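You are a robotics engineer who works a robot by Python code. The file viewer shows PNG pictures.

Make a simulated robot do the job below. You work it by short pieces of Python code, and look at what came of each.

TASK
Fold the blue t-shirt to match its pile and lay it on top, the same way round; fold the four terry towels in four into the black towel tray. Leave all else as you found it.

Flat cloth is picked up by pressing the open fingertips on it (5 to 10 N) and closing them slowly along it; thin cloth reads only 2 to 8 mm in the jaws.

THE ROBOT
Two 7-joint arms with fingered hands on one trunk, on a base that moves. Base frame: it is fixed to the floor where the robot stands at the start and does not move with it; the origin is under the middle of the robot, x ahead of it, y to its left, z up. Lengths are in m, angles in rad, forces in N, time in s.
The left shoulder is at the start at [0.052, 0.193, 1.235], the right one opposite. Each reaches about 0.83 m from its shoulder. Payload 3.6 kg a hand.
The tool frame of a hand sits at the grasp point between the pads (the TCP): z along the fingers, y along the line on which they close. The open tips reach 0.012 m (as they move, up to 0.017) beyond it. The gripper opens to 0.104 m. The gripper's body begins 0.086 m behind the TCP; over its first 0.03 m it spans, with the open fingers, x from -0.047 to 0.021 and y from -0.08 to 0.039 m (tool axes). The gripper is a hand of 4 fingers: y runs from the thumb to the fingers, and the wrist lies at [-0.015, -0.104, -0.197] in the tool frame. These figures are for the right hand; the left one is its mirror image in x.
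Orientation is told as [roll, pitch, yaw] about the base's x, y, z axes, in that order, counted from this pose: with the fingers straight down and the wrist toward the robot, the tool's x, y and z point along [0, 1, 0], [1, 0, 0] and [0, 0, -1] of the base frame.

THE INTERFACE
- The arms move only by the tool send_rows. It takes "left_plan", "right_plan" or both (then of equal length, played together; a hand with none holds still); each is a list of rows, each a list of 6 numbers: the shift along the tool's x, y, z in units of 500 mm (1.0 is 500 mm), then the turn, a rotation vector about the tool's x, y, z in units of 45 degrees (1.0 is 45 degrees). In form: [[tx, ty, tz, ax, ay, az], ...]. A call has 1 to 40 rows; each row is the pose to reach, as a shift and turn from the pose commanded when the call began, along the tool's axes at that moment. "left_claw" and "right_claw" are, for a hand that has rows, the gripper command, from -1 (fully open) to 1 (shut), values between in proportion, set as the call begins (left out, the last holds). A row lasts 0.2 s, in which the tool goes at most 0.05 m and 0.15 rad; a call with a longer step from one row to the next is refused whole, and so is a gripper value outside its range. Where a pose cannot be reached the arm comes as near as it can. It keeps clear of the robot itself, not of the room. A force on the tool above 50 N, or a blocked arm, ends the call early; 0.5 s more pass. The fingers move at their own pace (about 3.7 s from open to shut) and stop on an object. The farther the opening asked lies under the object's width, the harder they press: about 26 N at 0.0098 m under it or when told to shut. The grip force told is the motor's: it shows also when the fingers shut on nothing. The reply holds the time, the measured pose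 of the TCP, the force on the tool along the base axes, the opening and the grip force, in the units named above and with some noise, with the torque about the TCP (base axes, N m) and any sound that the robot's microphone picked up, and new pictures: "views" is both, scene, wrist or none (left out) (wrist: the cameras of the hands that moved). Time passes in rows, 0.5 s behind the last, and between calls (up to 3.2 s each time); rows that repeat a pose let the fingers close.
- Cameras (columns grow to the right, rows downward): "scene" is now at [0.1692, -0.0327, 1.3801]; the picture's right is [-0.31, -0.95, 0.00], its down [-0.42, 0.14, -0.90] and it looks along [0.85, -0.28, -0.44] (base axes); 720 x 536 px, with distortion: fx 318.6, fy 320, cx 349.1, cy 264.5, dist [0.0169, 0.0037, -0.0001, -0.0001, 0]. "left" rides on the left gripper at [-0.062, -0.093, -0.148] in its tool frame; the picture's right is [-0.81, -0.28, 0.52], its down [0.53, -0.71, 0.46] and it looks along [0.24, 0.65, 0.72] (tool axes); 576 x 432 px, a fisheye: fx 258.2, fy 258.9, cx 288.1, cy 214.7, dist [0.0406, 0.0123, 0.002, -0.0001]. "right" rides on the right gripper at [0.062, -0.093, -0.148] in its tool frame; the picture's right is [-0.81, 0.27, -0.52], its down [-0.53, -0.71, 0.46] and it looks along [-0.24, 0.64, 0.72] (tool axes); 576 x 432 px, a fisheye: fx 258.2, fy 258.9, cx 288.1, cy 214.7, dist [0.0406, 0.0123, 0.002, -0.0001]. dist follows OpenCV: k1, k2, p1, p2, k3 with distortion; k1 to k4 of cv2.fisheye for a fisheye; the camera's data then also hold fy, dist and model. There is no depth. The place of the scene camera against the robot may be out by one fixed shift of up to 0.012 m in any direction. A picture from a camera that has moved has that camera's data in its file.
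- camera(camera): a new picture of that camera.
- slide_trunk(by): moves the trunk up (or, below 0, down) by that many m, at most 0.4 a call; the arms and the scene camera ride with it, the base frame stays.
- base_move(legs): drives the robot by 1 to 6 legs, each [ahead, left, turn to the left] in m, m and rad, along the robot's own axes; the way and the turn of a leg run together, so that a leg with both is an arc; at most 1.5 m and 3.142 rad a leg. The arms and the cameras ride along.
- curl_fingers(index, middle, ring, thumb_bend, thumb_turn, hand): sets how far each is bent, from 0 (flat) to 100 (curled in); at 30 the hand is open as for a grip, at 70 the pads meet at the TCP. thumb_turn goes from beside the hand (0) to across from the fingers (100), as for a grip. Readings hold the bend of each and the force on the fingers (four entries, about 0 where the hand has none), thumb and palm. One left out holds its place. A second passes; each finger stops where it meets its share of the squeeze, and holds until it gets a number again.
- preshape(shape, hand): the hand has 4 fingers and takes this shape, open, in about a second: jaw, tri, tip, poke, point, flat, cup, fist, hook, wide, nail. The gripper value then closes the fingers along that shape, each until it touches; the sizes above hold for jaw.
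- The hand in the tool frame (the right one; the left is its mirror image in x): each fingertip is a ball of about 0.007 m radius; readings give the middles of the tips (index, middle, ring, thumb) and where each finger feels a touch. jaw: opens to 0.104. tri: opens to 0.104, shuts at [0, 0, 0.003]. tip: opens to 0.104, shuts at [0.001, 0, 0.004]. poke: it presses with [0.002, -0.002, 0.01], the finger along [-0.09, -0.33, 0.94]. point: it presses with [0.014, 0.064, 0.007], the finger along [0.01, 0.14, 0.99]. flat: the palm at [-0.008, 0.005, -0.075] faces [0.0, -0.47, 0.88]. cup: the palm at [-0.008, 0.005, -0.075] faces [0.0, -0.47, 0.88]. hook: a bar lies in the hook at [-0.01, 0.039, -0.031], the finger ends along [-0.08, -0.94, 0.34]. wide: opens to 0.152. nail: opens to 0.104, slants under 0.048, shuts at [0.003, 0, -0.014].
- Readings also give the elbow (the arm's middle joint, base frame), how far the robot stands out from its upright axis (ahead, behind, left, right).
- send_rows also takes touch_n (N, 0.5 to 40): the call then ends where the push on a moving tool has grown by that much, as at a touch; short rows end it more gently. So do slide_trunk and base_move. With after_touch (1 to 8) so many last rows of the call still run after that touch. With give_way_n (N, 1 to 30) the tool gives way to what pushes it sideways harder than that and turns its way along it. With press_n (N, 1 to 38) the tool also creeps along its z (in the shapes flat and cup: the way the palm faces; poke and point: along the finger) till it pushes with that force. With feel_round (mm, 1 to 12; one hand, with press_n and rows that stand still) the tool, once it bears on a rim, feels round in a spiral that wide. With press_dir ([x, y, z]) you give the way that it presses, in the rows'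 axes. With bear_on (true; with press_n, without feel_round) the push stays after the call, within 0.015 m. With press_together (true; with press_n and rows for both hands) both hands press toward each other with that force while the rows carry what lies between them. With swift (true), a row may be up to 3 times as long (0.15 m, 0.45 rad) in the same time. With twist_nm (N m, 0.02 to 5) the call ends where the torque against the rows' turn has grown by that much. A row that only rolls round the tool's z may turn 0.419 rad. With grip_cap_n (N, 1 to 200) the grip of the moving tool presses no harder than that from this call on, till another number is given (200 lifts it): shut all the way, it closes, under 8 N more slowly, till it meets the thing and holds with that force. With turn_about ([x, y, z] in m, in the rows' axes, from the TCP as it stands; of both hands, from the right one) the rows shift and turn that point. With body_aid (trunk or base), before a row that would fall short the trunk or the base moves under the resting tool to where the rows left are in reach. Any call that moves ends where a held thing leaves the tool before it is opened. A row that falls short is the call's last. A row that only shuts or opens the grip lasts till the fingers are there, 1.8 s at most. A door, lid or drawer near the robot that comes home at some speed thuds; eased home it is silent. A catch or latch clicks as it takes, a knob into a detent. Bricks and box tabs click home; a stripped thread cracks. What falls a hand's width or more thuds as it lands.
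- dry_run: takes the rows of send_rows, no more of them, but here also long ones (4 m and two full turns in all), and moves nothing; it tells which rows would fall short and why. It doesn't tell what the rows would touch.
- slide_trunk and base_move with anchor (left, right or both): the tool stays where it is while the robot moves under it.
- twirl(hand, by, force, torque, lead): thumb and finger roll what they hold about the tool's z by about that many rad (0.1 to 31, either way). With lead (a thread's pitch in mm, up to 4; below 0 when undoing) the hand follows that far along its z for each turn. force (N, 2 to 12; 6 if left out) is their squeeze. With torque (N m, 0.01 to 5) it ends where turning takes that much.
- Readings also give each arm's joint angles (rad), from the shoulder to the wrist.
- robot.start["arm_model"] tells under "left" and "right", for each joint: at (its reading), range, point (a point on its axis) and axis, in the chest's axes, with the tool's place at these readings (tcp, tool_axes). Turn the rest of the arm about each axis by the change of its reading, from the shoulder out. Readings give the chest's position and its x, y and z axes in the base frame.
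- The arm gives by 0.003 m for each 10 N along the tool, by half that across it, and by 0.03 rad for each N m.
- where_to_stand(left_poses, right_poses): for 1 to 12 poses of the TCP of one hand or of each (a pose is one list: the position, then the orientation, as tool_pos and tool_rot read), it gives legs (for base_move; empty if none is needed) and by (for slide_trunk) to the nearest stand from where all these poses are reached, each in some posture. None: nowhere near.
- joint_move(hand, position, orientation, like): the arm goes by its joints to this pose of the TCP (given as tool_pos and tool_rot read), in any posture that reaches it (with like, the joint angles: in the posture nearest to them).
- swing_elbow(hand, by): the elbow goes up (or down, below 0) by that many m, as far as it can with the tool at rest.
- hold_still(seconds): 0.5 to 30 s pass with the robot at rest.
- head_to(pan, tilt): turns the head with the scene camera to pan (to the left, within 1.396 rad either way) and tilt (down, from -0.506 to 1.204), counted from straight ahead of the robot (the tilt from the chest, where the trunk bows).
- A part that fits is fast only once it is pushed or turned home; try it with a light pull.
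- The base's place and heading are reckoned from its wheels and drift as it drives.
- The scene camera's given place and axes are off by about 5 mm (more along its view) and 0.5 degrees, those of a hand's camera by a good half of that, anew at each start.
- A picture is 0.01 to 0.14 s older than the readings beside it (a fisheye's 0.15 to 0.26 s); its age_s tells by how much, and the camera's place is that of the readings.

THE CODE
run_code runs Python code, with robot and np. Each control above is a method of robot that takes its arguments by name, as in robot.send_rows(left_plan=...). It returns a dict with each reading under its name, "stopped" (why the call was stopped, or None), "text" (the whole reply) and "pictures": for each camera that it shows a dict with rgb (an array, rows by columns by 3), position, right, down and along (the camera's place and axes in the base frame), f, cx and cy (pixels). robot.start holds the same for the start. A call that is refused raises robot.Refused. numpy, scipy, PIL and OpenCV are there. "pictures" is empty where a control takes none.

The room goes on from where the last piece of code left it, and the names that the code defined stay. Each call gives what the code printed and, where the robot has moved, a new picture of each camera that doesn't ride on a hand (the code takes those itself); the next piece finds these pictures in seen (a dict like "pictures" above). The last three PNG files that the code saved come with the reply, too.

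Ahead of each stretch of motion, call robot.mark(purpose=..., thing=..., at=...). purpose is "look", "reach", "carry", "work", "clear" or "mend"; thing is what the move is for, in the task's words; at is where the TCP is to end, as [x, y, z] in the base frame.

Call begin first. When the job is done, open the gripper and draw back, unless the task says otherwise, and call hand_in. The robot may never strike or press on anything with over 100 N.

Request:
begin()

```text
The code runs in /workdir/runs/start0.
time_s: 0.0
left_tool_pos: [0.5246, 0.2588, 0.9542]
left_tool_rot: [-0.004, -0.002, 0.005]
left_force: [0.0, 0.0, 0.0]
left_torque: [0.0, 0.0, 0.0]
left_width: 0.1037
left_gripper_force: 0.1
left_shape: jaw
left_bend: [30.0, 30.0, 30.0, 30.0, 97.0]
left_finger forces: [0.0, 0.1, 0.0, 0.0, 0.0, 0.1]
left_fingertips: [[-0.0066, 0.0578, 0.0036], [0.0118, 0.0593, 0.0044], [0.0275, 0.0599, 0.0004], [-0.0002, -0.0585, 0.0026]]
left_joint angles: [0.768, 0.304, 0.04, 1.95, 0.305, -1.688, 0.082]
left_elbow: [0.193, 0.287, 0.972]
right_tool_pos: [0.3875, -0.1623, 0.96]
right_tool_rot: [-0.002, 0.002, 0.002]
right_force: [0.0, 0.0, 0.0]
right_torque: [0.0, 0.0, 0.0]
right_width: 0.1037
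right_gripper_force: 0.0
right_shape: jaw
right_bend: [30.0, 30.0, 30.0, 30.0, 97.0]
right_finger forces: [0.1, 0.0, 0.0, 0.1, 0.1, 0.0]
right_fingertips: [[0.0061, 0.0586, 0.0032], [-0.0103, 0.0591, 0.004], [-0.0279, 0.0591, -0.0009], [0.0001, -0.0593, 0.002]]
right_joint angles: [0.492, 0.239, -0.178, 2.505, 0.12, -1.937, 0.318]
right_elbow: [0.116, -0.261, 0.936]
trunk travel left (down, up): [-0.463, 0.073]
robot x, y, heading: [-0.005, 0.0015, 0.002]
stands out: [0.6, 0.26, 0.35, 0.32]
chest position: [0.0336, 0.0, 1.2427]
chest axes: [[0.9305, 0.0, -0.3663], [0.0, 1.0, 0.0], [0.3663, 0.0, 0.9305]]
head pan, tilt: [-0.314, 0.461]
at 0 s; pictures: scene
```

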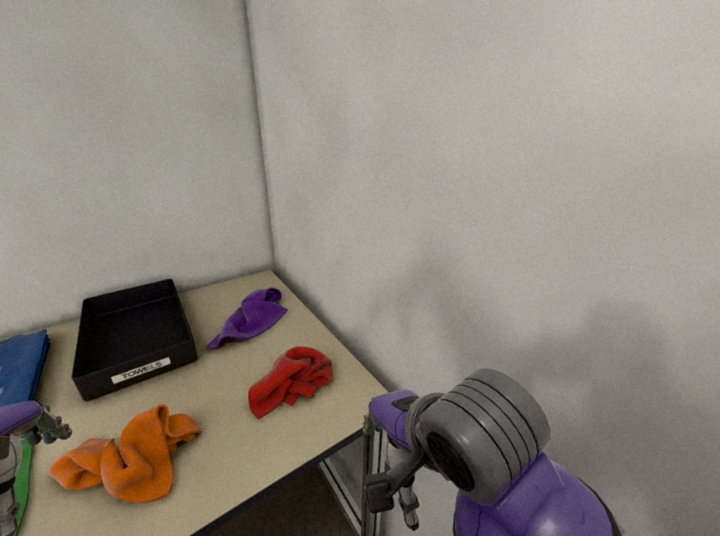

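```python
import pprint
for k,v in robot.start.items():
    if k not in ('pictures','text'): print(k, v)
print({k:v for k,v in robot.start['pictures']['scene'].items() if k!='rgb'})
print([m for m in dir(robot) if not m.startswith('_')])
from PIL import Image
p0=robot.start['pictures']['scene']
robot.mark(purpose="look", thing="the table with the laundry", at=[0.5246,0.2588,0.9542])
r=robot.head_to(pan=0.5, tilt=0.55)
print(r['text'])
p1=r['pictures']['scene']
print({k:v for k,v in p1.items() if k!='rgb'})
```

```text
stopped None
time_s 0.0
left_tool_pos [0.5246, 0.2588, 0.9542]
left_tool_rot [-0.004, -0.002, 0.005]
left_force [0.0, 0.0, 0.0]
left_torque [0.0, 0.0, 0.0]
left_width 0.1037
left_gripper_force 0.1
left_shape jaw
left_bend [30.0, 30.0, 30.0, 30.0, 97.0]
left_finger forces [0.0, 0.1, 0.0, 0.0, 0.0, 0.1]
left_fingertips [[-0.0066, 0.0578, 0.0036], [0.0118, 0.0593, 0.0044], [0.0275, 0.0599, 0.0004], [-0.0002, -0.0585, 0.0026]]
left_joint angles [0.768, 0.304, 0.04, 1.95, 0.305, -1.688, 0.082]
left_elbow [0.193, 0.287, 0.972]
right_tool_pos [0.3875, -0.1623, 0.96]
right_tool_rot [-0.002, 0.002, 0.002]
right_force [0.0, 0.0, 0.0]
right_torque [0.0, 0.0, 0.0]
right_width 0.1037
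right_gripper_force 0.0
right_shape jaw
right_bend [30.0, 30.0, 30.0, 30.0, 97.0]
right_finger forces [0.1, 0.0, 0.0, 0.1, 0.1, 0.0]
right_fingertips [[0.0061, 0.0586, 0.0032], [-0.0103, 0.0591, 0.004], [-0.0279, 0.0591, -0.0009], [0.0001, -0.0593, 0.002]]
right_joint angles [0.492, 0.239, -0.178, 2.505, 0.12, -1.937, 0.318]
right_elbow [0.116, -0.261, 0.936]
trunk travel left (down, up) [-0.463, 0.073]
robot x, y, heading [-0.005, 0.0015, 0.002]
stands out [0.6, 0.26, 0.35, 0.32]
chest position [0.0336, 0.0, 1.2427]
chest axes [[0.9305, 0.0, -0.3663], [0.0, 1.0, 0.0], [0.3663, 0.0, 0.9305]]
head pan, tilt [-0.314, 0.461]
arm_model {'left': {'at': [0.7676, 0.30386, 0.03997, 1.94936, 0.30596, -1.68826, 0.08116], 'range': [[-1.15192, 2.96706], [-0.40143, 2.56563], [-2.56563, 2.56563], [0.03491, 2.51327], [-2.86234, 2.86234], [-2.00713, 2.00713], [-3.00197, 3.00197]], 'point': [[0.02, 0.1246, 0.0], [0.02, 0.1926, 0.0], [0.082, 0.2206, -0.0643], [0.2474, 0.2871, -0.1938], [0.3113, 0.2887, -0.1213], [0.3927, 0.2739, 0.0563], [0.4397, 0.274, 0.0276]], 'axis': [[0.0, -1.0, 0.0], [0.7196, 0.0, 0.6943], [-0.6625, -0.2992, 0.6867], [0.2363, -0.9534, -0.1875], [-0.4156, 0.0752, -0.9064], [-0.0392, -0.9971, -0.0648], [-0.8538, -0.0003, 0.5207]], 'slides': [False, False, False, False, False, False, False], 'tcp': [0.5626, 0.2588, -0.0886], 'tool_axes': [[-0.0031, 1.0, -0.0045], [0.9296, 0.0045, 0.3685], [0.3685, -0.003, -0.9296]]}, 'right': {'at': [0.49288, 0.23928, -0.17872, 2.50402, 0.12025, -1.93784, 0.318], 'range': [[-1.15192, 2.96706], [-0.40143, 2.56563], [-2.56563, 2.56563], [0.03491, 2.51327], [-2.86234, 2.86234], [-2.00713, 2.00713], [-3.00197, 3.00197]], 'point': [[0.02, -0.1246, 0.0], [0.02, -0.1926, 0.0], [0.063, -0.2148, -0.0801], [0.1893, -0.2615, -0.2546], [0.2326, -0.2345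, -0.1725], [0.2637, -0.1771, 0.0122], [0.3106, -0.1772, -0.0167]], 'axis': [[0.0, -1.0, 0.0], [-0.881, 0.0, -0.4731], [0.4596, -0.2369, -0.8559], [0.0463, -0.9561, 0.2895], [0.1586, 0.2932, 0.9428], [0.1642, -0.9494, 0.2676], [0.8518, -0.0004, -0.5238]], 'slides': [False, False, False, False, False, False, False], 'tcp': [0.4329, -0.1623, -0.1334], 'tool_axes': [[-0.0005, 1.0, -0.0014], [0.931, 0.0009, 0.365], [0.365, -0.0011, -0.931]]}}
{'position': array([ 0.1692, -0.0327,  1.3801]), 'right': array([-0.3096, -0.9509,  0.    ]), 'down': array([-0.4222,  0.1374, -0.896 ]), 'along': array([ 0.852 , -0.2774, -0.444 ]), 'f': 318.6, 'cx': 349.1, 'cy': 264.5, 'fy': 320.0, 'dist': array([ 0.0169,  0.0037, -0.0001, -0.0001,  0.    ]), 'model': 'radial', 'age_s': 0.095}
['Refused', 'start']
time_s: 1.5
left_tool_pos: [0.5246, 0.2588, 0.9542]
left_tool_rot: [-0.004, -0.002, 0.005]
left_force: [-0.2, 0.1, 0.1]
left_torque: [-0.02, -0.02, -0.01]
left_width: 0.1037
left_gripper_force: 0.2
left_shape: jaw
left_bend: [30.0, 30.0, 30.0, 30.0, 97.0]
left_finger forces: [0.0, 0.1, 0.0, 0.0, 0.1, 0.0]
left_fingertips: [[-0.0066, 0.0578, 0.0036], [0.0118, 0.0593, 0.0044], [0.0275, 0.0599, 0.0004], [-0.0002, -0.0585, 0.0026]]
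left_joint angles: [0.768, 0.304, 0.04, 1.95, 0.305, -1.688, 0.082]
left_elbow: [0.193, 0.287, 0.972]
right_tool_pos: [0.3875, -0.1622, 0.96]
right_tool_rot: [-0.002, 0.002, 0.002]
right_force: [0.1, 0.0, 0.0]
right_torque: [0.01, 0.01, 0.01]
right_width: 0.1037
right_gripper_force: 0.0
right_shape: jaw
right_bend: [30.0, 30.0, 30.0, 30.0, 97.0]
right_finger forces: [0.0, 0.0, 0.1, 0.0, 0.1, 0.0]
right_fingertips: [[0.0061, 0.0586, 0.0032], [-0.0103, 0.0591, 0.004], [-0.0279, 0.0591, -0.0009], [0.0001, -0.0593, 0.002]]
right_joint angles: [0.492, 0.239, -0.178, 2.505, 0.12, -1.937, 0.318]
right_elbow: [0.116, -0.261, 0.936]
trunk travel left (down, up): [-0.463, 0.073]
robot x, y, heading: [-0.005, 0.0015, 0.002]
stands out: [0.6, 0.26, 0.35, 0.32]
chest position: [0.0336, 0.0, 1.2427]
chest axes: [[0.9305, 0.0, -0.3663], [0.0, 1.0, 0.0], [0.3663, 0.0, 0.9305]]
head pan, tilt: [0.497, 0.55]
{'position': array([0.1593, 0.0491, 1.3707]), 'right': array([ 0.4771, -0.8788,  0.    ]), 'down': array([-0.4595, -0.2495, -0.8524]), 'along': array([ 0.7491,  0.4067, -0.5228]), 'f': 318.6, 'cx': 349.1, 'cy': 264.5, 'fy': 320.0, 'dist': array([ 0.0169,  0.0037, -0.0001, -0.0001,  0.    ]), 'model': 'radial', 'age_s': 0.105}
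at 2 s; pictures: scene
```

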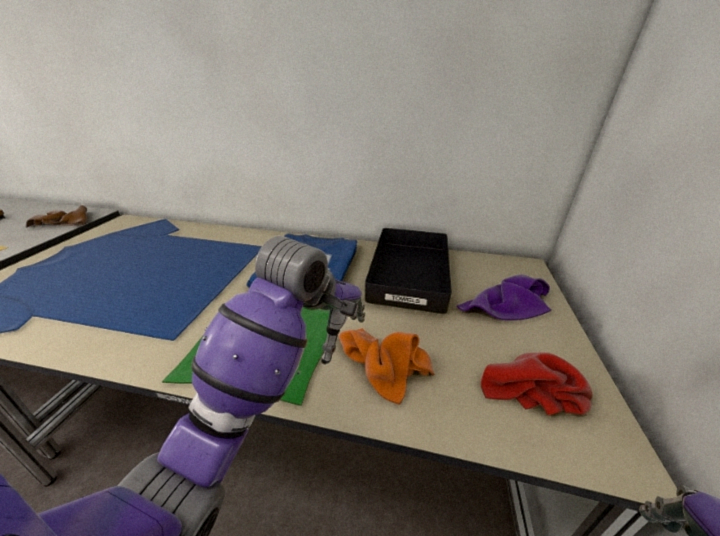

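```python
import cv2, os
def save(p,name,scale=1,crop=None):
    im=p['rgb'] if isinstance(p,dict) else p
    if crop is not None:
        x0,y0,x1,y1=crop; im=im[y0:y1,x0:x1]
    im=np.ascontiguousarray(im)
    if scale!=1: im=cv2.resize(im,None,fx=scale,fy=scale,interpolation=cv2.INTER_CUBIC)
    Image.fromarray(im).save(name)
def cam(c):
    return robot.camera(camera=c)['pictures'][c]
pl=cam('left'); pr=cam('right')
save(pl,'l.png',2); save(pr,'r.png',2)
r=robot.head_to(pan=1.1, tilt=0.55)
p2=r['pictures']['scene']
save(p1,'s1.png',2)
print({k:v for k,v in pl.items() if k!='rgb'})
print({k:v for k,v in p2.items() if k!='rgb'})
```

```text
{'position': array([0.4316, 0.1963, 1.1028]), 'right': array([-0.2711, -0.8132, -0.515 ]), 'down': array([-0.715 ,  0.5283, -0.4579]), 'along': array([ 0.6444,  0.244 , -0.7247]), 'f': 258.2, 'cx': 288.1, 'cy': 214.7, 'fy': 258.9, 'dist': array([ 0.0406,  0.0123,  0.002 , -0.0001]), 'model': 'fisheye', 'age_s': 0.176}
{'position': array([0.1155, 0.0918, 1.3707]), 'right': array([ 0.891 , -0.4539,  0.    ]), 'down': array([-0.2374, -0.466 , -0.8523]), 'along': array([ 0.3869,  0.7595, -0.523 ]), 'f': 318.6, 'cx': 349.1, 'cy': 264.5, 'fy': 320.0, 'dist': array([ 0.0169,  0.0037, -0.0001, -0.0001,  0.    ]), 'model': 'radial', 'age_s': 0.109}
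at 3 s; pictures: scene, l.png, r.png, s1.png
```

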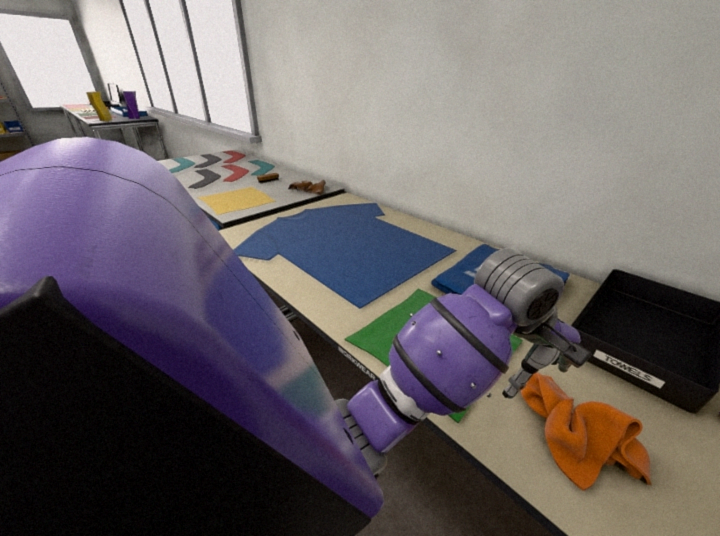

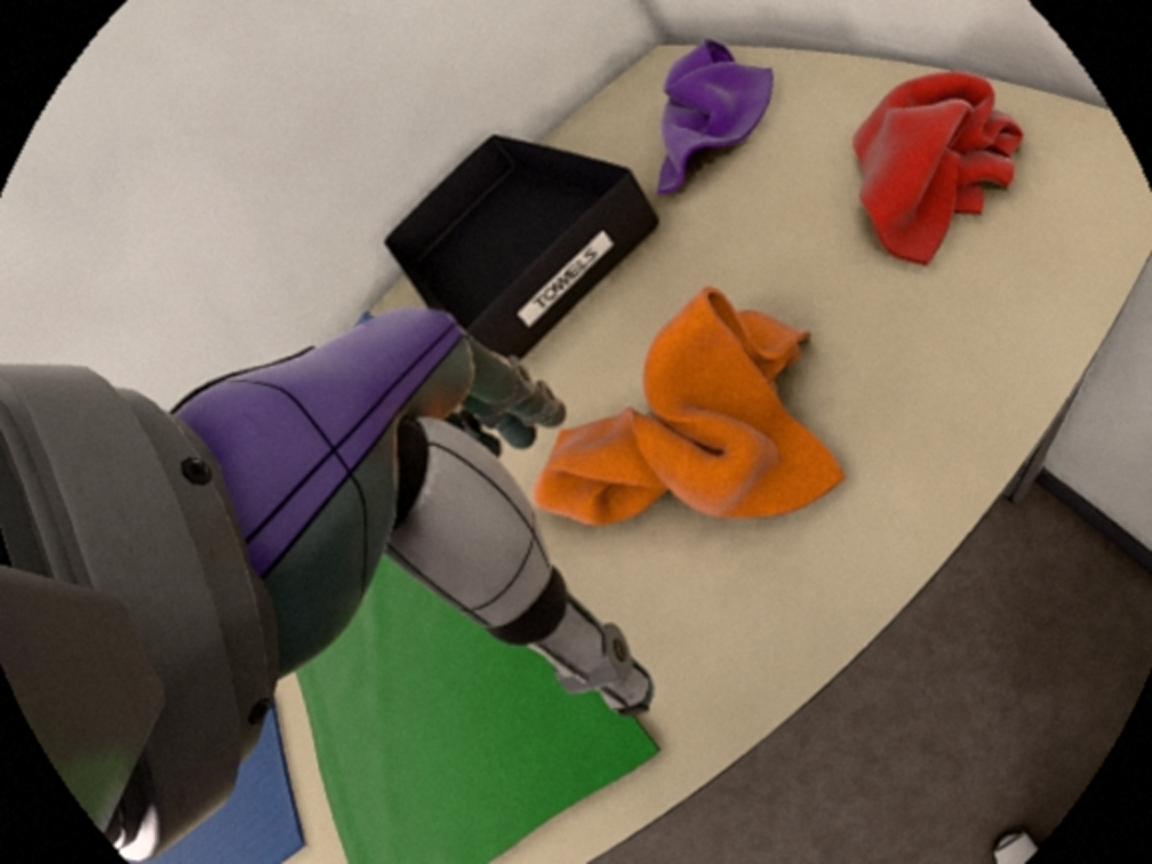

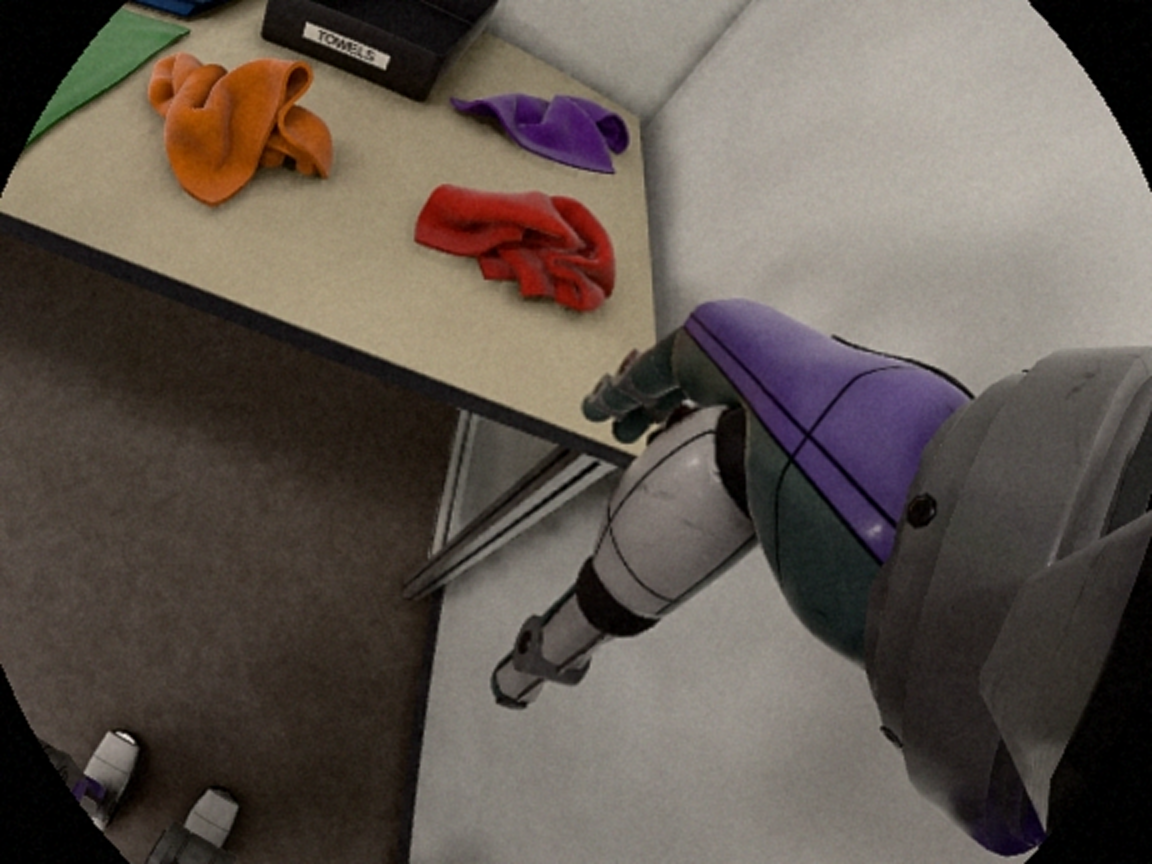

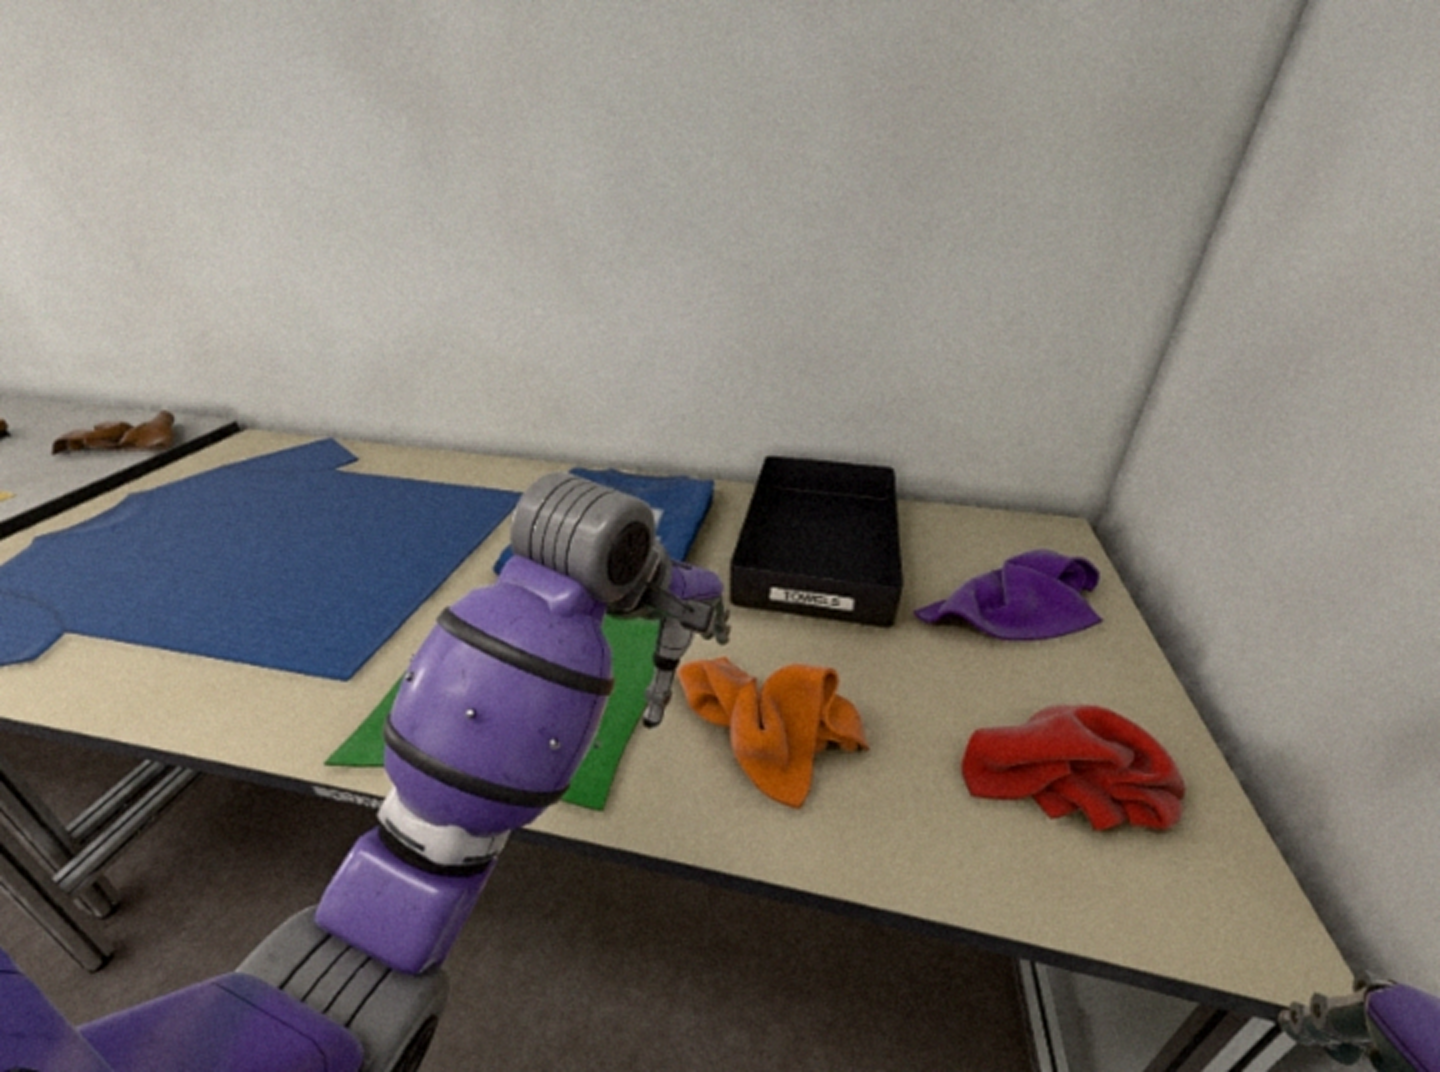

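```python
def K(p): return np.array([[p['f'],0,p['cx']],[0,p.get('fy',p['f']),p['cy']],[0,0,1.]])
def Rm(p): return np.stack([p['right'],p['down'],p['along']],1)
def ray(p,uv):
    uv=np.asarray(uv,float).reshape(-1,1,2)
    if p['model']=='fisheye':
        x=(uv[:,0,0]-p['cx'])/p['f']; y=(uv[:,0,1]-p['cy'])/p['fy']
        td=np.hypot(x,y); th=td.copy(); k=p['dist']
        for i in range(20):
            f=th*(1+k[0]*th**2+k[1]*th**4+k[2]*th**6+k[3]*th**8)-td
            df=1+3*k[0]*th**2+5*k[1]*th**4+7*k[2]*th**6+9*k[3]*th**8
            th-=f/df
        s=np.sin(th)/np.maximum(td,1e-9)
        d=np.stack([x*s,y*s,np.cos(th)],1)
    else:
        n=cv2.undistortPoints(uv,K(p),np.array(p['dist']))[:,0]
        d=np.c_[n,np.ones(len(n))]; d/=np.linalg.norm(d,axis=1)[:,None]
    return d@Rm(p).T
def proj(p,X):
    X=np.asarray(X,float).reshape(-1,3)
    c=(X-p['position'])@Rm(p)
    k=p['dist']
    if p['model']=='fisheye':
        r=np.hypot(c[:,0],c[:,1]); th=np.arctan2(r,c[:,2])
        td=th*(1+k[0]*th**2+k[1]*th**4+k[2]*th**6+k[3]*th**8)
        s=td/np.maximum(r,1e-9)
        return np.stack([c[:,0]*s*p['f']+p['cx'],c[:,1]*s*p['fy']+p['cy']],1)
    z=np.maximum(c[:,2],1e-3)
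    x=c[:,0]/z;y=c[:,1]/z;r2=x*x+y*y
    g=1+k[0]*r2+k[1]*r2**2+k[4]*r2**3
    xd=x*g+2*k[2]*x*y+k[3]*(r2+2*x*x); yd=y*g+k[2]*(r2+2*y*y)+2*k[3]*x*y
    return np.stack([xd*p['f']+p['cx'],yd*p['fy']+p['cy']],1)
def onz(p,uv,z):
    d=ray(p,uv); t=(z-p['position'][2])/d[:,2]
    return (p['position']+d*t[:,None]).squeeze()
def tri(*obs):
    A=np.zeros((3,3));b=np.zeros(3)
    for p,uv in obs:
        d=ray(p,uv)[0]; M=np.eye(3)-np.outer(d,d); A+=M;b+=M@p['position']
    X=np.linalg.solve(A,b)
    return X,[np.round(proj(p,X)[0]-uv,1).tolist() for p,uv in obs]
np.set_printoptions(precision=4,suppress=True,linewidth=150)
h=lambda *a: np.array(a)/2
print('green corner', tri((p1,h(603,810)),(pl,h(660,749))))
print('green far corner', tri((p1,h(661,619)),(pr,h(190,32))))
print('orange tip', tri((p1,h(798,806)),(pl,h(844,476)),(pr,h(213,205))))
print('tray bottom R', tri((p1,h(891,626)),(pl,h(658,220)),(pr,h(422,100)),(p0,(197,360))))
print('table corner', tri((p1,h(1088,519)),(pl,h(660,45)),(pr,h(639,119)),(p0,(271,270))))
print('purple tip', tri((p1,h(1102,621)),(pl,h(772,69)),(pr,h(613,172)),(p0,(287,310))))
print('shirt corner', tri((p1,h(348,680)),(pl,h(304,846)),(p2,(361,307))))
```

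```text
green corner (array([0.4548, 0.3135, 0.8164]), [[0.3, 0.0], [-0.4, 0.5]])
green far corner (array([0.7781, 0.4425, 0.7727]), [[1.4, -1.5], [-2.1, 1.3]])
orange tip (array([0.5541, 0.1503, 0.8019]), [[0.2, 2.4], [-1.4, -1.7], [-0.3, -1.3]])
tray bottom R (array([0.8817, 0.1394, 0.7986]), [[0.1, 0.2], [-1.1, -0.0], [-0.4, -0.8], [1.5, 0.5]])
table corner (array([ 1.3484, -0.0912,  0.7913]), [[-0.0, 0.0], [0.0, 0.3], [-0.6, -0.9], [1.1, -0.1]])
purple tip (array([ 1.029 , -0.1108,  0.8001]), [[-0.4, 0.1], [-0.8, -0.0], [-0.1, -1.2], [1.6, 0.7]])
shirt corner (array([0.4522, 0.6844, 0.8129]), [[0.7, 0.8], [-3.1, -1.1], [-0.6, 1.3]])
at 3 s; pictures: none, as the robot has not moved
```

```python
ZT=0.80
def ortho(p,xr,yr,z=None,res=0.002,grid=0.1,name=None,T=None,pts=None):
    # image: up = +x, left = +y ; T=(origin,yaw) optional frame
    z=ZT if z is None else z
    xs=np.arange(xr[1],xr[0],-res); ys=np.arange(yr[1],yr[0],-res)
    X,Y=np.meshgrid(xs,ys,indexing='ij')
    P=np.stack([X.ravel(),Y.ravel(),np.full(X.size,z)],1)
    if T is not None: P=T(P)
    uv=proj(p,P).astype(np.float32)
    c=(P-p['position'])@Rm(p)
    if p['model']!='fisheye': uv[c[:,2]<0.05]=-10
    im=cv2.remap(p['rgb'],uv[:,0].reshape(X.shape),uv[:,1].reshape(X.shape),cv2.INTER_CUBIC)
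    im=np.ascontiguousarray(im)
    if grid:
        ov=im.copy()
        for x in np.arange(np.ceil(xr[0]/grid)*grid,xr[1],grid):
            r=int(round((xr[1]-x)/res)); cv2.line(ov,(0,r),(im.shape[1],r),(255,255,255),1)
        for y in np.arange(np.ceil(yr[0]/grid)*grid,yr[1],grid):
            c=int(round((yr[1]-y)/res)); cv2.line(ov,(c,0),(c,im.shape[0]),(255,255,255),1)
        im=cv2.addWeighted(im,0.75,ov,0.25,0)
        for x in np.arange(np.ceil(xr[0]/grid)*grid,xr[1],grid):
            r=int(round((xr[1]-x)/res)); cv2.putText(im,'%.2f'%x,(2,r-2),0,0.4,(255,255,0),1)
        for y in np.arange(np.ceil(yr[0]/grid)*grid,yr[1],grid):
            c=int(round((yr[1]-y)/res)); cv2.putText(im,'%.2f'%y,(c+2,12),0,0.4,(255,255,0),1)
    if pts is not None:
        for q in pts: cv2.circle(im,(int(round((yr[1]-q[1])/res)),int(round((xr[1]-q[0])/res))),3,(255,0,255),-1)
    if name: Image.fromarray(im).save(name)
    return im
ortho(p1,(0,1.5),(-0.5,1.8),name='o1.png');ortho(p2,(0,1.5),(-0.5,1.8),name='o2.png');
print(onz(p1,[h(1088,519),h(1352,975),h(0,718),h(1280,1003),h(245,428)],0.8))
```

```text
[[ 1.3309 -0.0892  0.8   ]
 [ 0.6337 -0.2812  0.8   ]
 [ 0.2392  0.9949  0.8   ]
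 [ 0.5818 -0.2288  0.8   ]
 [ 0.8695  1.6082  0.8   ]]
at 3 s; pictures: o1.png, o2.png
```

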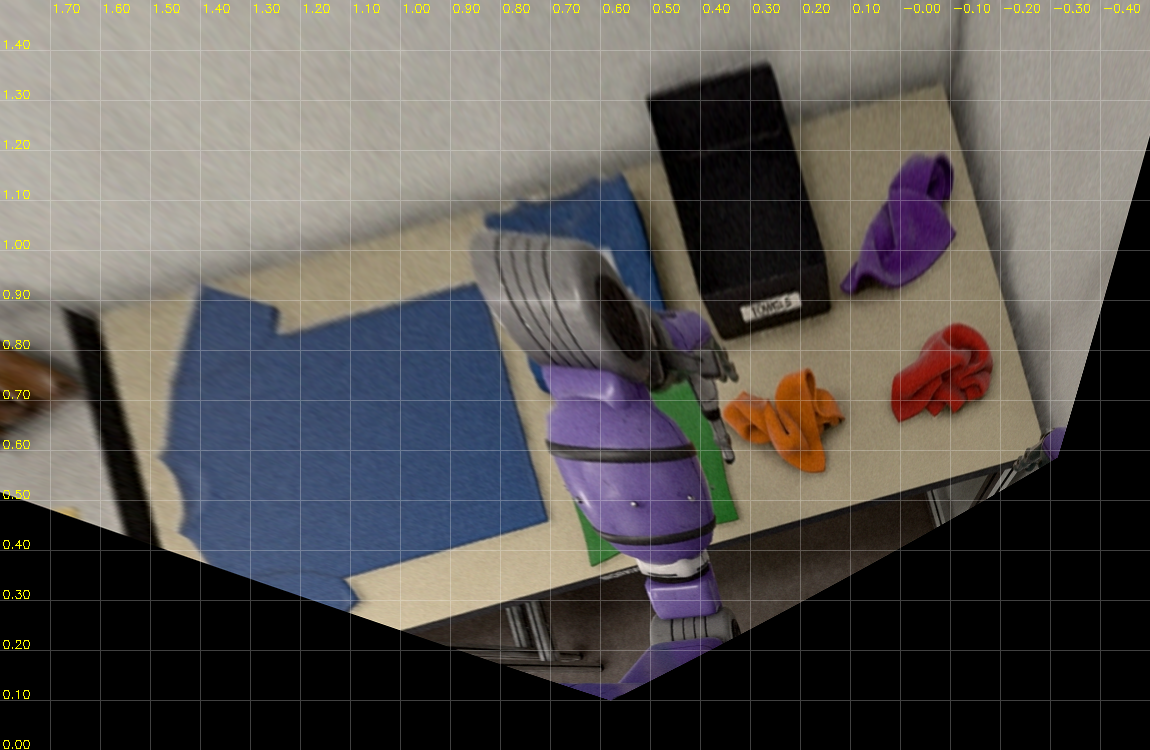

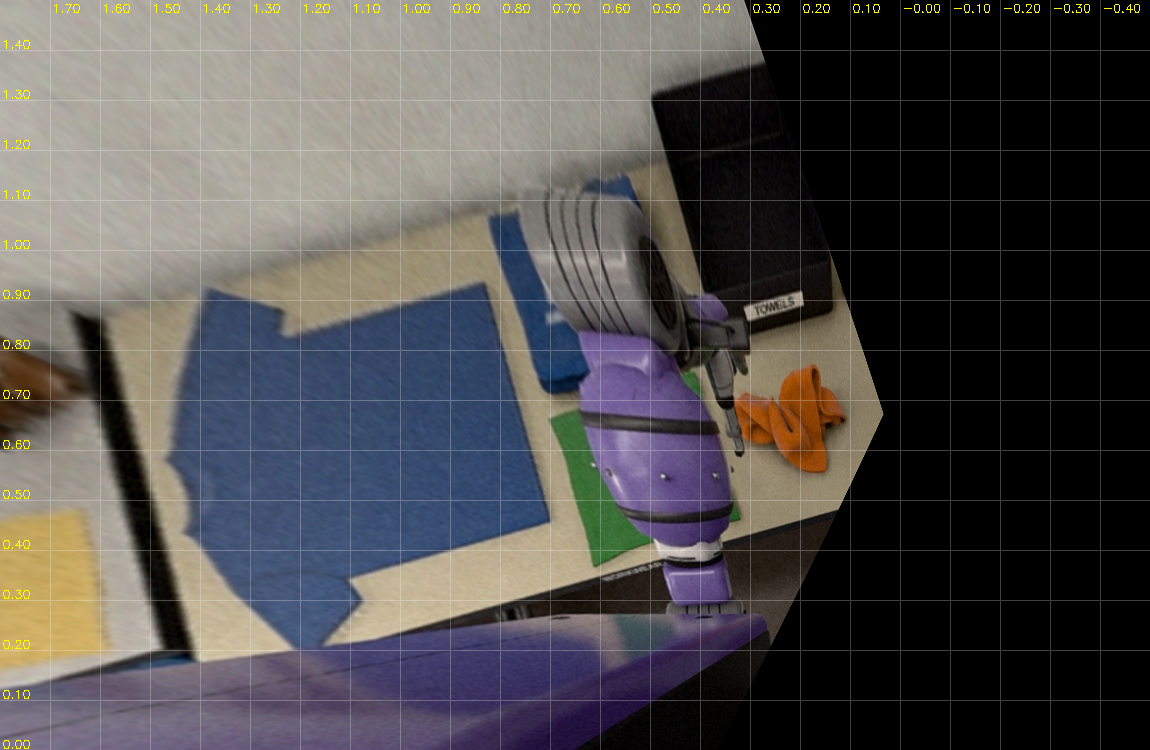

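```python
TH=0.273
def T2B(P):
    P=np.asarray(P,float); c,s=np.cos(TH),np.sin(TH)
    Q=P.copy(); Q[...,0]=c*P[...,0]-s*P[...,1]; Q[...,1]=s*P[...,0]+c*P[...,1]; return Q
def B2T(P):
    P=np.asarray(P,float); c,s=np.cos(TH),np.sin(TH)
    Q=P.copy(); Q[...,0]=c*P[...,0]+s*P[...,1]; Q[...,1]=-s*P[...,0]+c*P[...,1]; return Q
ortho(p2,(0.3,1.5),(-0.5,2.2),T=T2B,name='o2.png');
print('foot',tri((pl,h(1015,838)),(pr,h(122,738))), tri((pl,h(1015,838)),(pr,h(222,795))))
print(onz(pr,[h(122,738),h(222,795)],0.03))
for u in (0.7,0.9,1.0,1.1,1.2,1.25):
    for pit in (0,-0.5):
        try:
            w=robot.where_to_stand(left_poses=[list(T2B([u,1.1,0.805]))+[0,pit,TH]],right_poses=[list(T2B([u,0.65,0.805]))+[0,pit,TH]])
            print(u,pit,{k:v for k,v in w.items() if k not in('pictures',)})
        except Exception as e: print(u,e)
save(p2,'s2.png',4,crop=(150,130,480,330))
```

```text
foot (array([0.0968, 0.0945, 0.0743]), [[-0.1, 1.0], [0.9, -0.4]]) (array([-0.1053, -0.0401, -0.7125]), [[4.7, -11.8], [-11.5, 2.6]])
[[ 0.0854  0.1048  0.03  ]
 [ 0.0864 -0.0965  0.03  ]]
0.7 0 {'stopped': None, 'text': 'legs: [[0.075, 0.675, 0.0]]\nby: 0.0', 'legs': [[0.075, 0.675, 0.0]], 'by': 0.0}
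0.7 -0.5 {'stopped': None, 'text': 'legs: [[0.075, 0.6, 0.0]]\nby: -0.1', 'legs': [[0.075, 0.6, 0.0]], 'by': -0.1}
0.9 0 {'stopped': None, 'text': 'legs: [[0.225, 0.75, 0.0]]\nby: 0.0', 'legs': [[0.225, 0.75, 0.0]], 'by': 0.0}
0.9 -0.5 {'stopped': None, 'text': 'legs: [[0.15, 0.675, 0.0]]\nby: -0.1', 'legs': [[0.15, 0.675, 0.0]], 'by': -0.1}
1.0 0 {'stopped': None, 'text': 'legs: [[0.225, 0.75, 0.0]]\nby: -0.2', 'legs': [[0.225, 0.75, 0.0]], 'by': -0.2}
1.0 -0.5 {'stopped': None, 'text': 'legs: [[0.225, 0.675, 0.0]]\nby: -0.2', 'legs': [[0.225, 0.675, 0.0]], 'by': -0.2}
1.1 0 {'stopped': None, 'text': 'legs: [[0.225, 0.9, 0.0], [0.0, 0.0, 0.262]]\nby: -0.2', 'legs': [[0.225, 0.9, 0.0], [0.0, 0.0, 0.262]], 'by': -0.2}
1.1 -0.5 {'stopped': None, 'text': 'legs: [[0.225, 0.9, 0.0]]\nby: -0.1', 'legs': [[0.225, 0.9, 0.0]], 'by': -0.1}
1.2 0 {'stopped': None, 'text': 'legs: [[0.225, 1.05, 0.0], [0.0, 0.0, 0.262]]\nby: -0.1', 'legs': [[0.225, 1.05, 0.0], [0.0, 0.0, 0.262]], 'by': -0.1}
1.2 -0.5 {'stopped': None, 'text': 'legs: [[0.225, 0.9, 0.0], [0.0, 0.0, 0.262]]\nby: -0.2', 'legs': [[0.225, 0.9, 0.0], [0.0, 0.0, 0.262]], 'by': -0.2}
1.25 0 {'stopped': None, 'text': 'legs: None\nby: None', 'legs': None, 'by': None}
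1.25 -0.5 {'stopped': None, 'text': 'legs: [[0.225, 0.9, 0.0], [0.0, 0.0, 0.262]]\nby: -0.2', 'legs': [[0.225, 0.9, 0.0], [0.0, 0.0, 0.262]], 'by': -0.2}
at 3 s; pictures: scene, o2.png, s2.png
```

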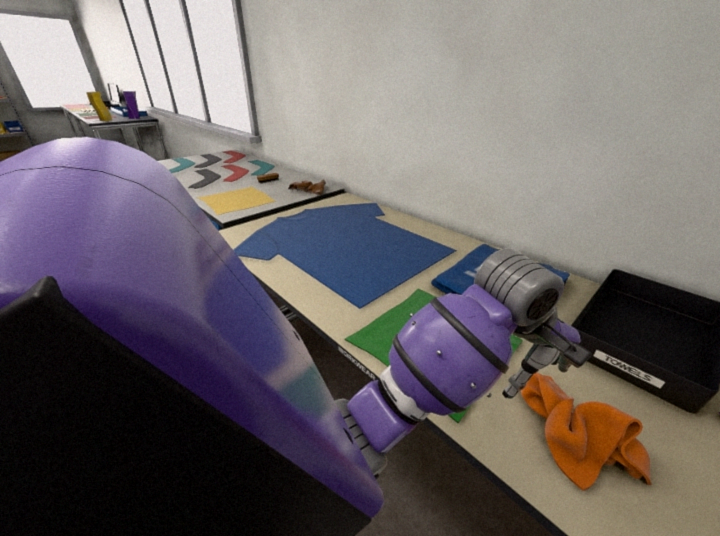

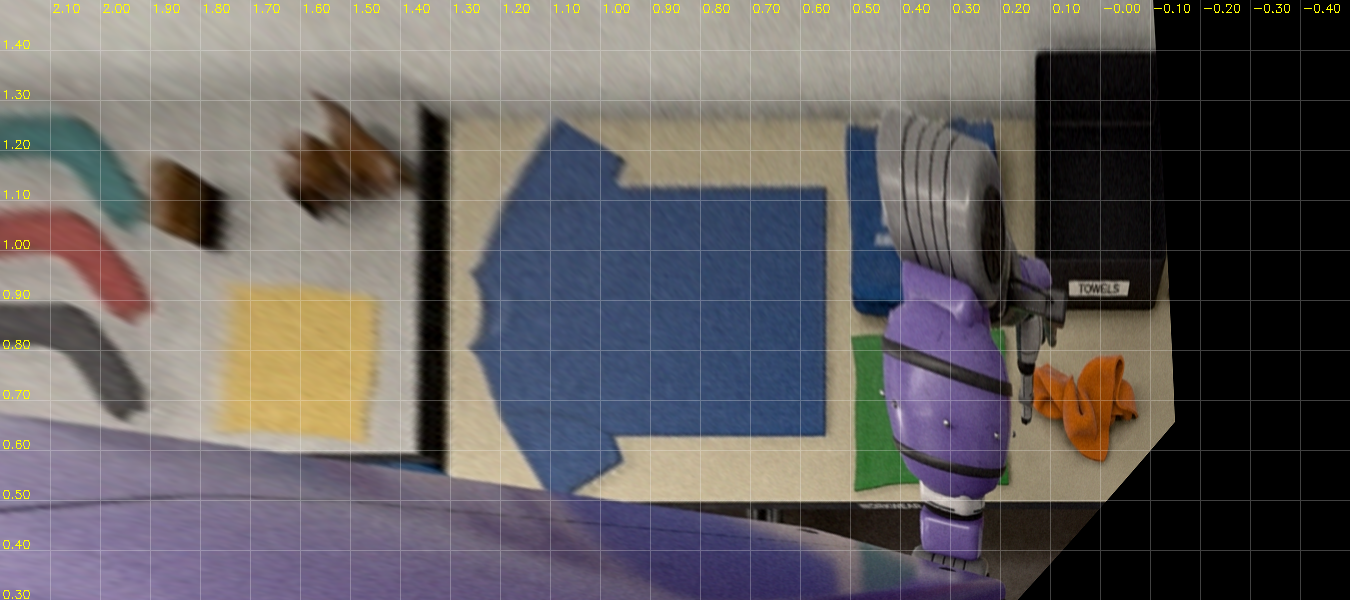

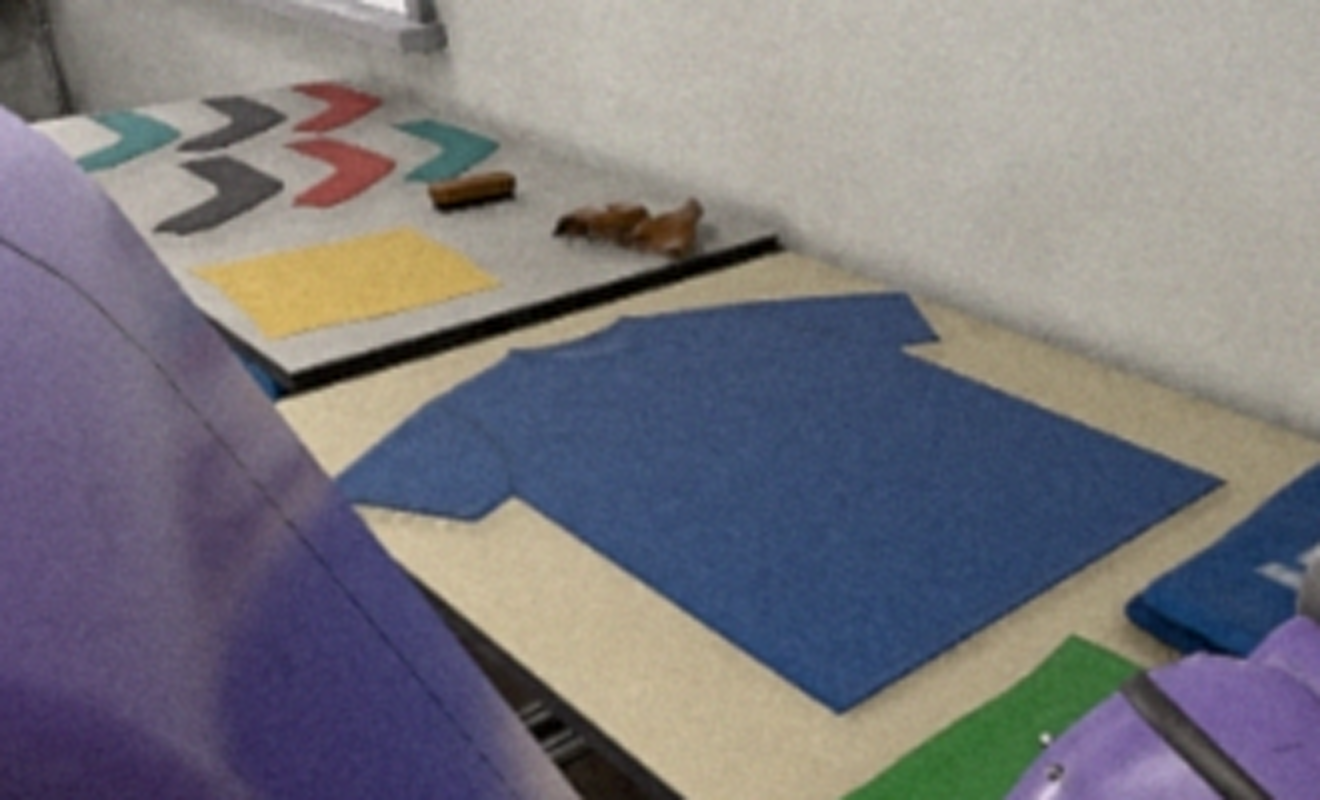

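```python
S={}
def upd(r):
    for k,v in r.items():
        if k not in ('pictures','text'): S[k]=v
    return r
upd(r)
def drive(u,v,yaw=None,**kw):
    x,y,hd=S['robot x, y, heading']
    yaw=TH if yaw is None else yaw
    g=T2B([u,v,0])[:2]-[x,y]
    dth=yaw-hd
    a=hd+dth/2
    sc=1 if abs(dth)<1e-4 else (dth/2)/np.sin(dth/2)
    leg=[float(sc*(np.cos(a)*g[0]+np.sin(a)*g[1])),float(sc*(-np.sin(a)*g[0]+np.cos(a)*g[1])),float(dth)]
    r=upd(robot.base_move(legs=[leg],**kw))
    x,y,hd=S['robot x, y, heading']
    print('leg',np.round(leg,3),'stopped',r['stopped'],'now T',B2T([x,y,0])[:2],hd)
    return r
robot.mark(purpose="look", thing="the pile of folded blue t-shirts", at=list(T2B([0.77,0.66,0.954])))
upd(robot.head_to(pan=0.0,tilt=0.72))
r=drive(0.25,0.40)
print(r['text'])
p3=r['pictures']['scene']
save(p3,'s.png',2)
ortho(p3,(0.4,1.35),(-0.5,1.4),T=T2B,name='o.png',res=0.0015);
```

```text
leg [0.199 0.429 0.271] stopped None now T [0.2521 0.3926] 0.283
time_s: 9.2
left_tool_pos: [0.5692, 0.8372, 0.9543]
left_tool_rot: [-0.003, -0.002, 0.284]
left_force: [-0.2, 0.0, 0.0]
left_torque: [0.0, -0.03, 0.0]
left_width: 0.1037
left_gripper_force: 0.0
left_shape: jaw
left_bend: [30.0, 30.0, 30.0, 30.0, 97.0]
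left_finger forces: [0.0, 0.1, 0.0, 0.0, 0.0, 0.0]
left_fingertips: [[-0.0066, 0.0578, 0.0036], [0.0118, 0.0593, 0.0044], [0.0275, 0.0599, 0.0004], [-0.0002, -0.0585, 0.0026]]
left_joint angles: [0.768, 0.304, 0.04, 1.95, 0.305, -1.688, 0.082]
left_elbow: [0.243, 0.773, 0.972]
right_tool_pos: [0.5536, 0.3947, 0.9601]
right_tool_rot: [-0.002, 0.002, 0.281]
right_force: [0.2, 0.0, -0.3]
right_torque: [0.0, 0.01, 0.01]
right_width: 0.1037
right_gripper_force: 0.0
right_shape: jaw
right_bend: [30.0, 30.0, 30.0, 30.0, 97.0]
right_finger forces: [0.1, 0.0, 0.0, 0.0, 0.1, 0.0]
right_fingertips: [[0.0061, 0.0586, 0.0032], [-0.0103, 0.0591, 0.004], [-0.0279, 0.0591, -0.0009], [0.0001, -0.0593, 0.002]]
right_joint angles: [0.492, 0.239, -0.178, 2.505, 0.12, -1.937, 0.318]
right_elbow: [0.321, 0.225, 0.936]
trunk travel left (down, up): [-0.463, 0.073]
robot x, y, heading: [0.1369, 0.446, 0.283]
stands out: [0.6, 0.26, 0.35, 0.32]
chest position: [0.1685, 0.453, 1.2427]
chest axes: [[0.8945, 0.2567, -0.3661], [-0.2758, 0.9612, 0.0001], [0.352, 0.1009, 0.9306]]
head pan, tilt: [-0.002, 0.719]
at 9 s; pictures: scene, s.png, o.png
```

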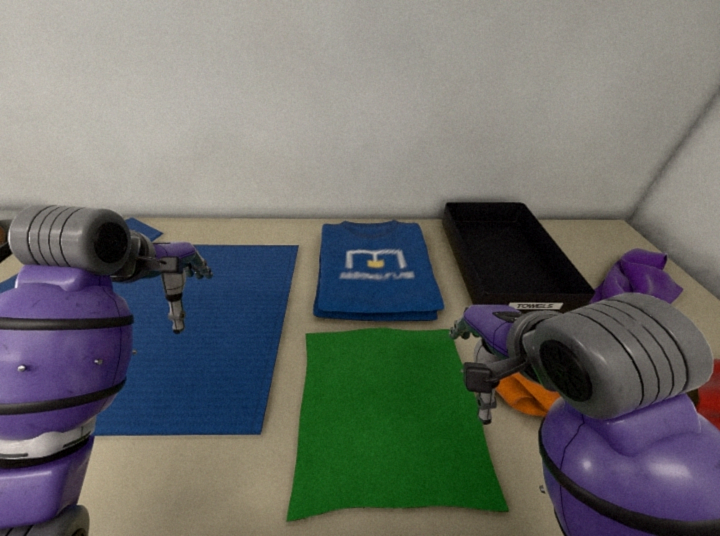

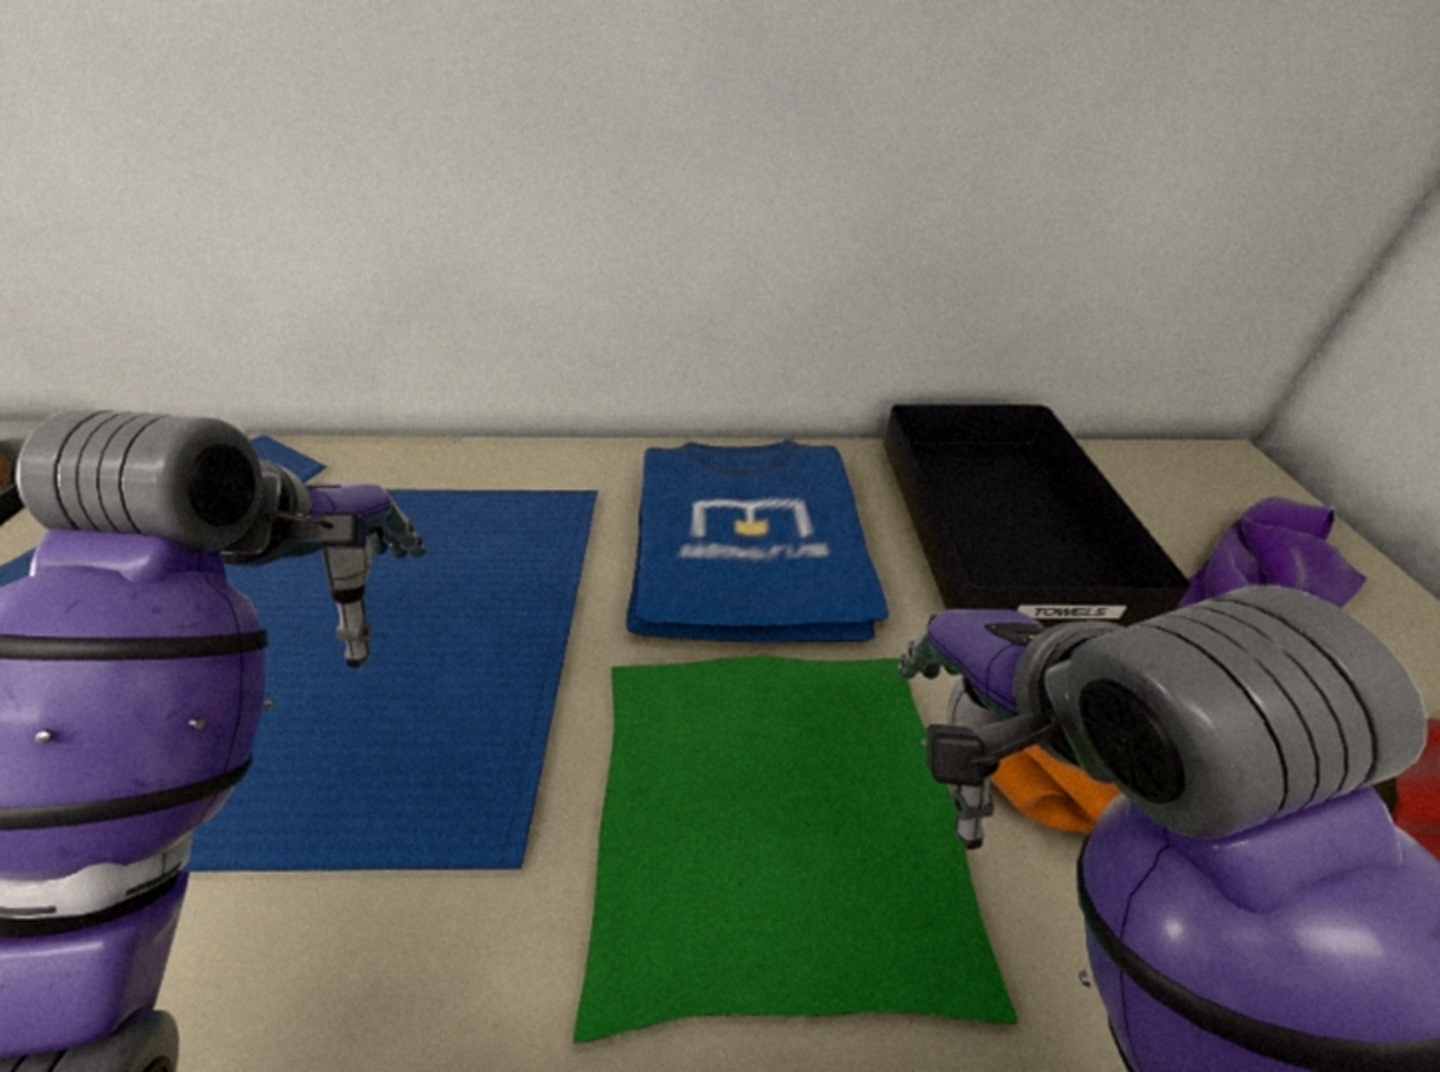

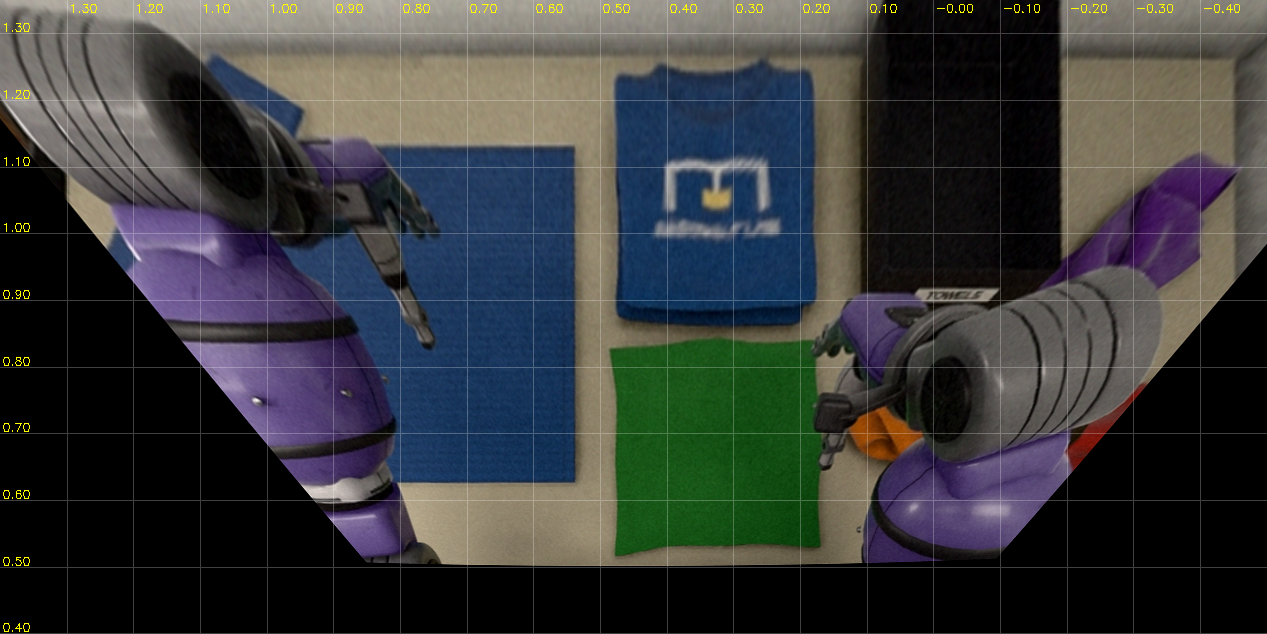

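```python
def camavg(c,n=6):
    ps=[cam(c) for i in range(n)]
    p=dict(ps[-1]); p['rgb']=np.mean([q['rgb'].astype(float) for q in ps],0).round().astype(np.uint8); return p
def gam(im,g=0.6): return (255*(im/255.)**g).astype(np.uint8)
p3=camavg('scene'); pl3=camavg('left'); pr3=camavg('right')
save(gam(p3['rgb']),'s.png',6,crop=(290,190,510,350))
save(gam(pl3['rgb'],0.8),'l.png',2);save(gam(pr3['rgb'],0.8),'r.png',2)
```

```text
at 9 s; pictures: s.png, l.png, r.png
```

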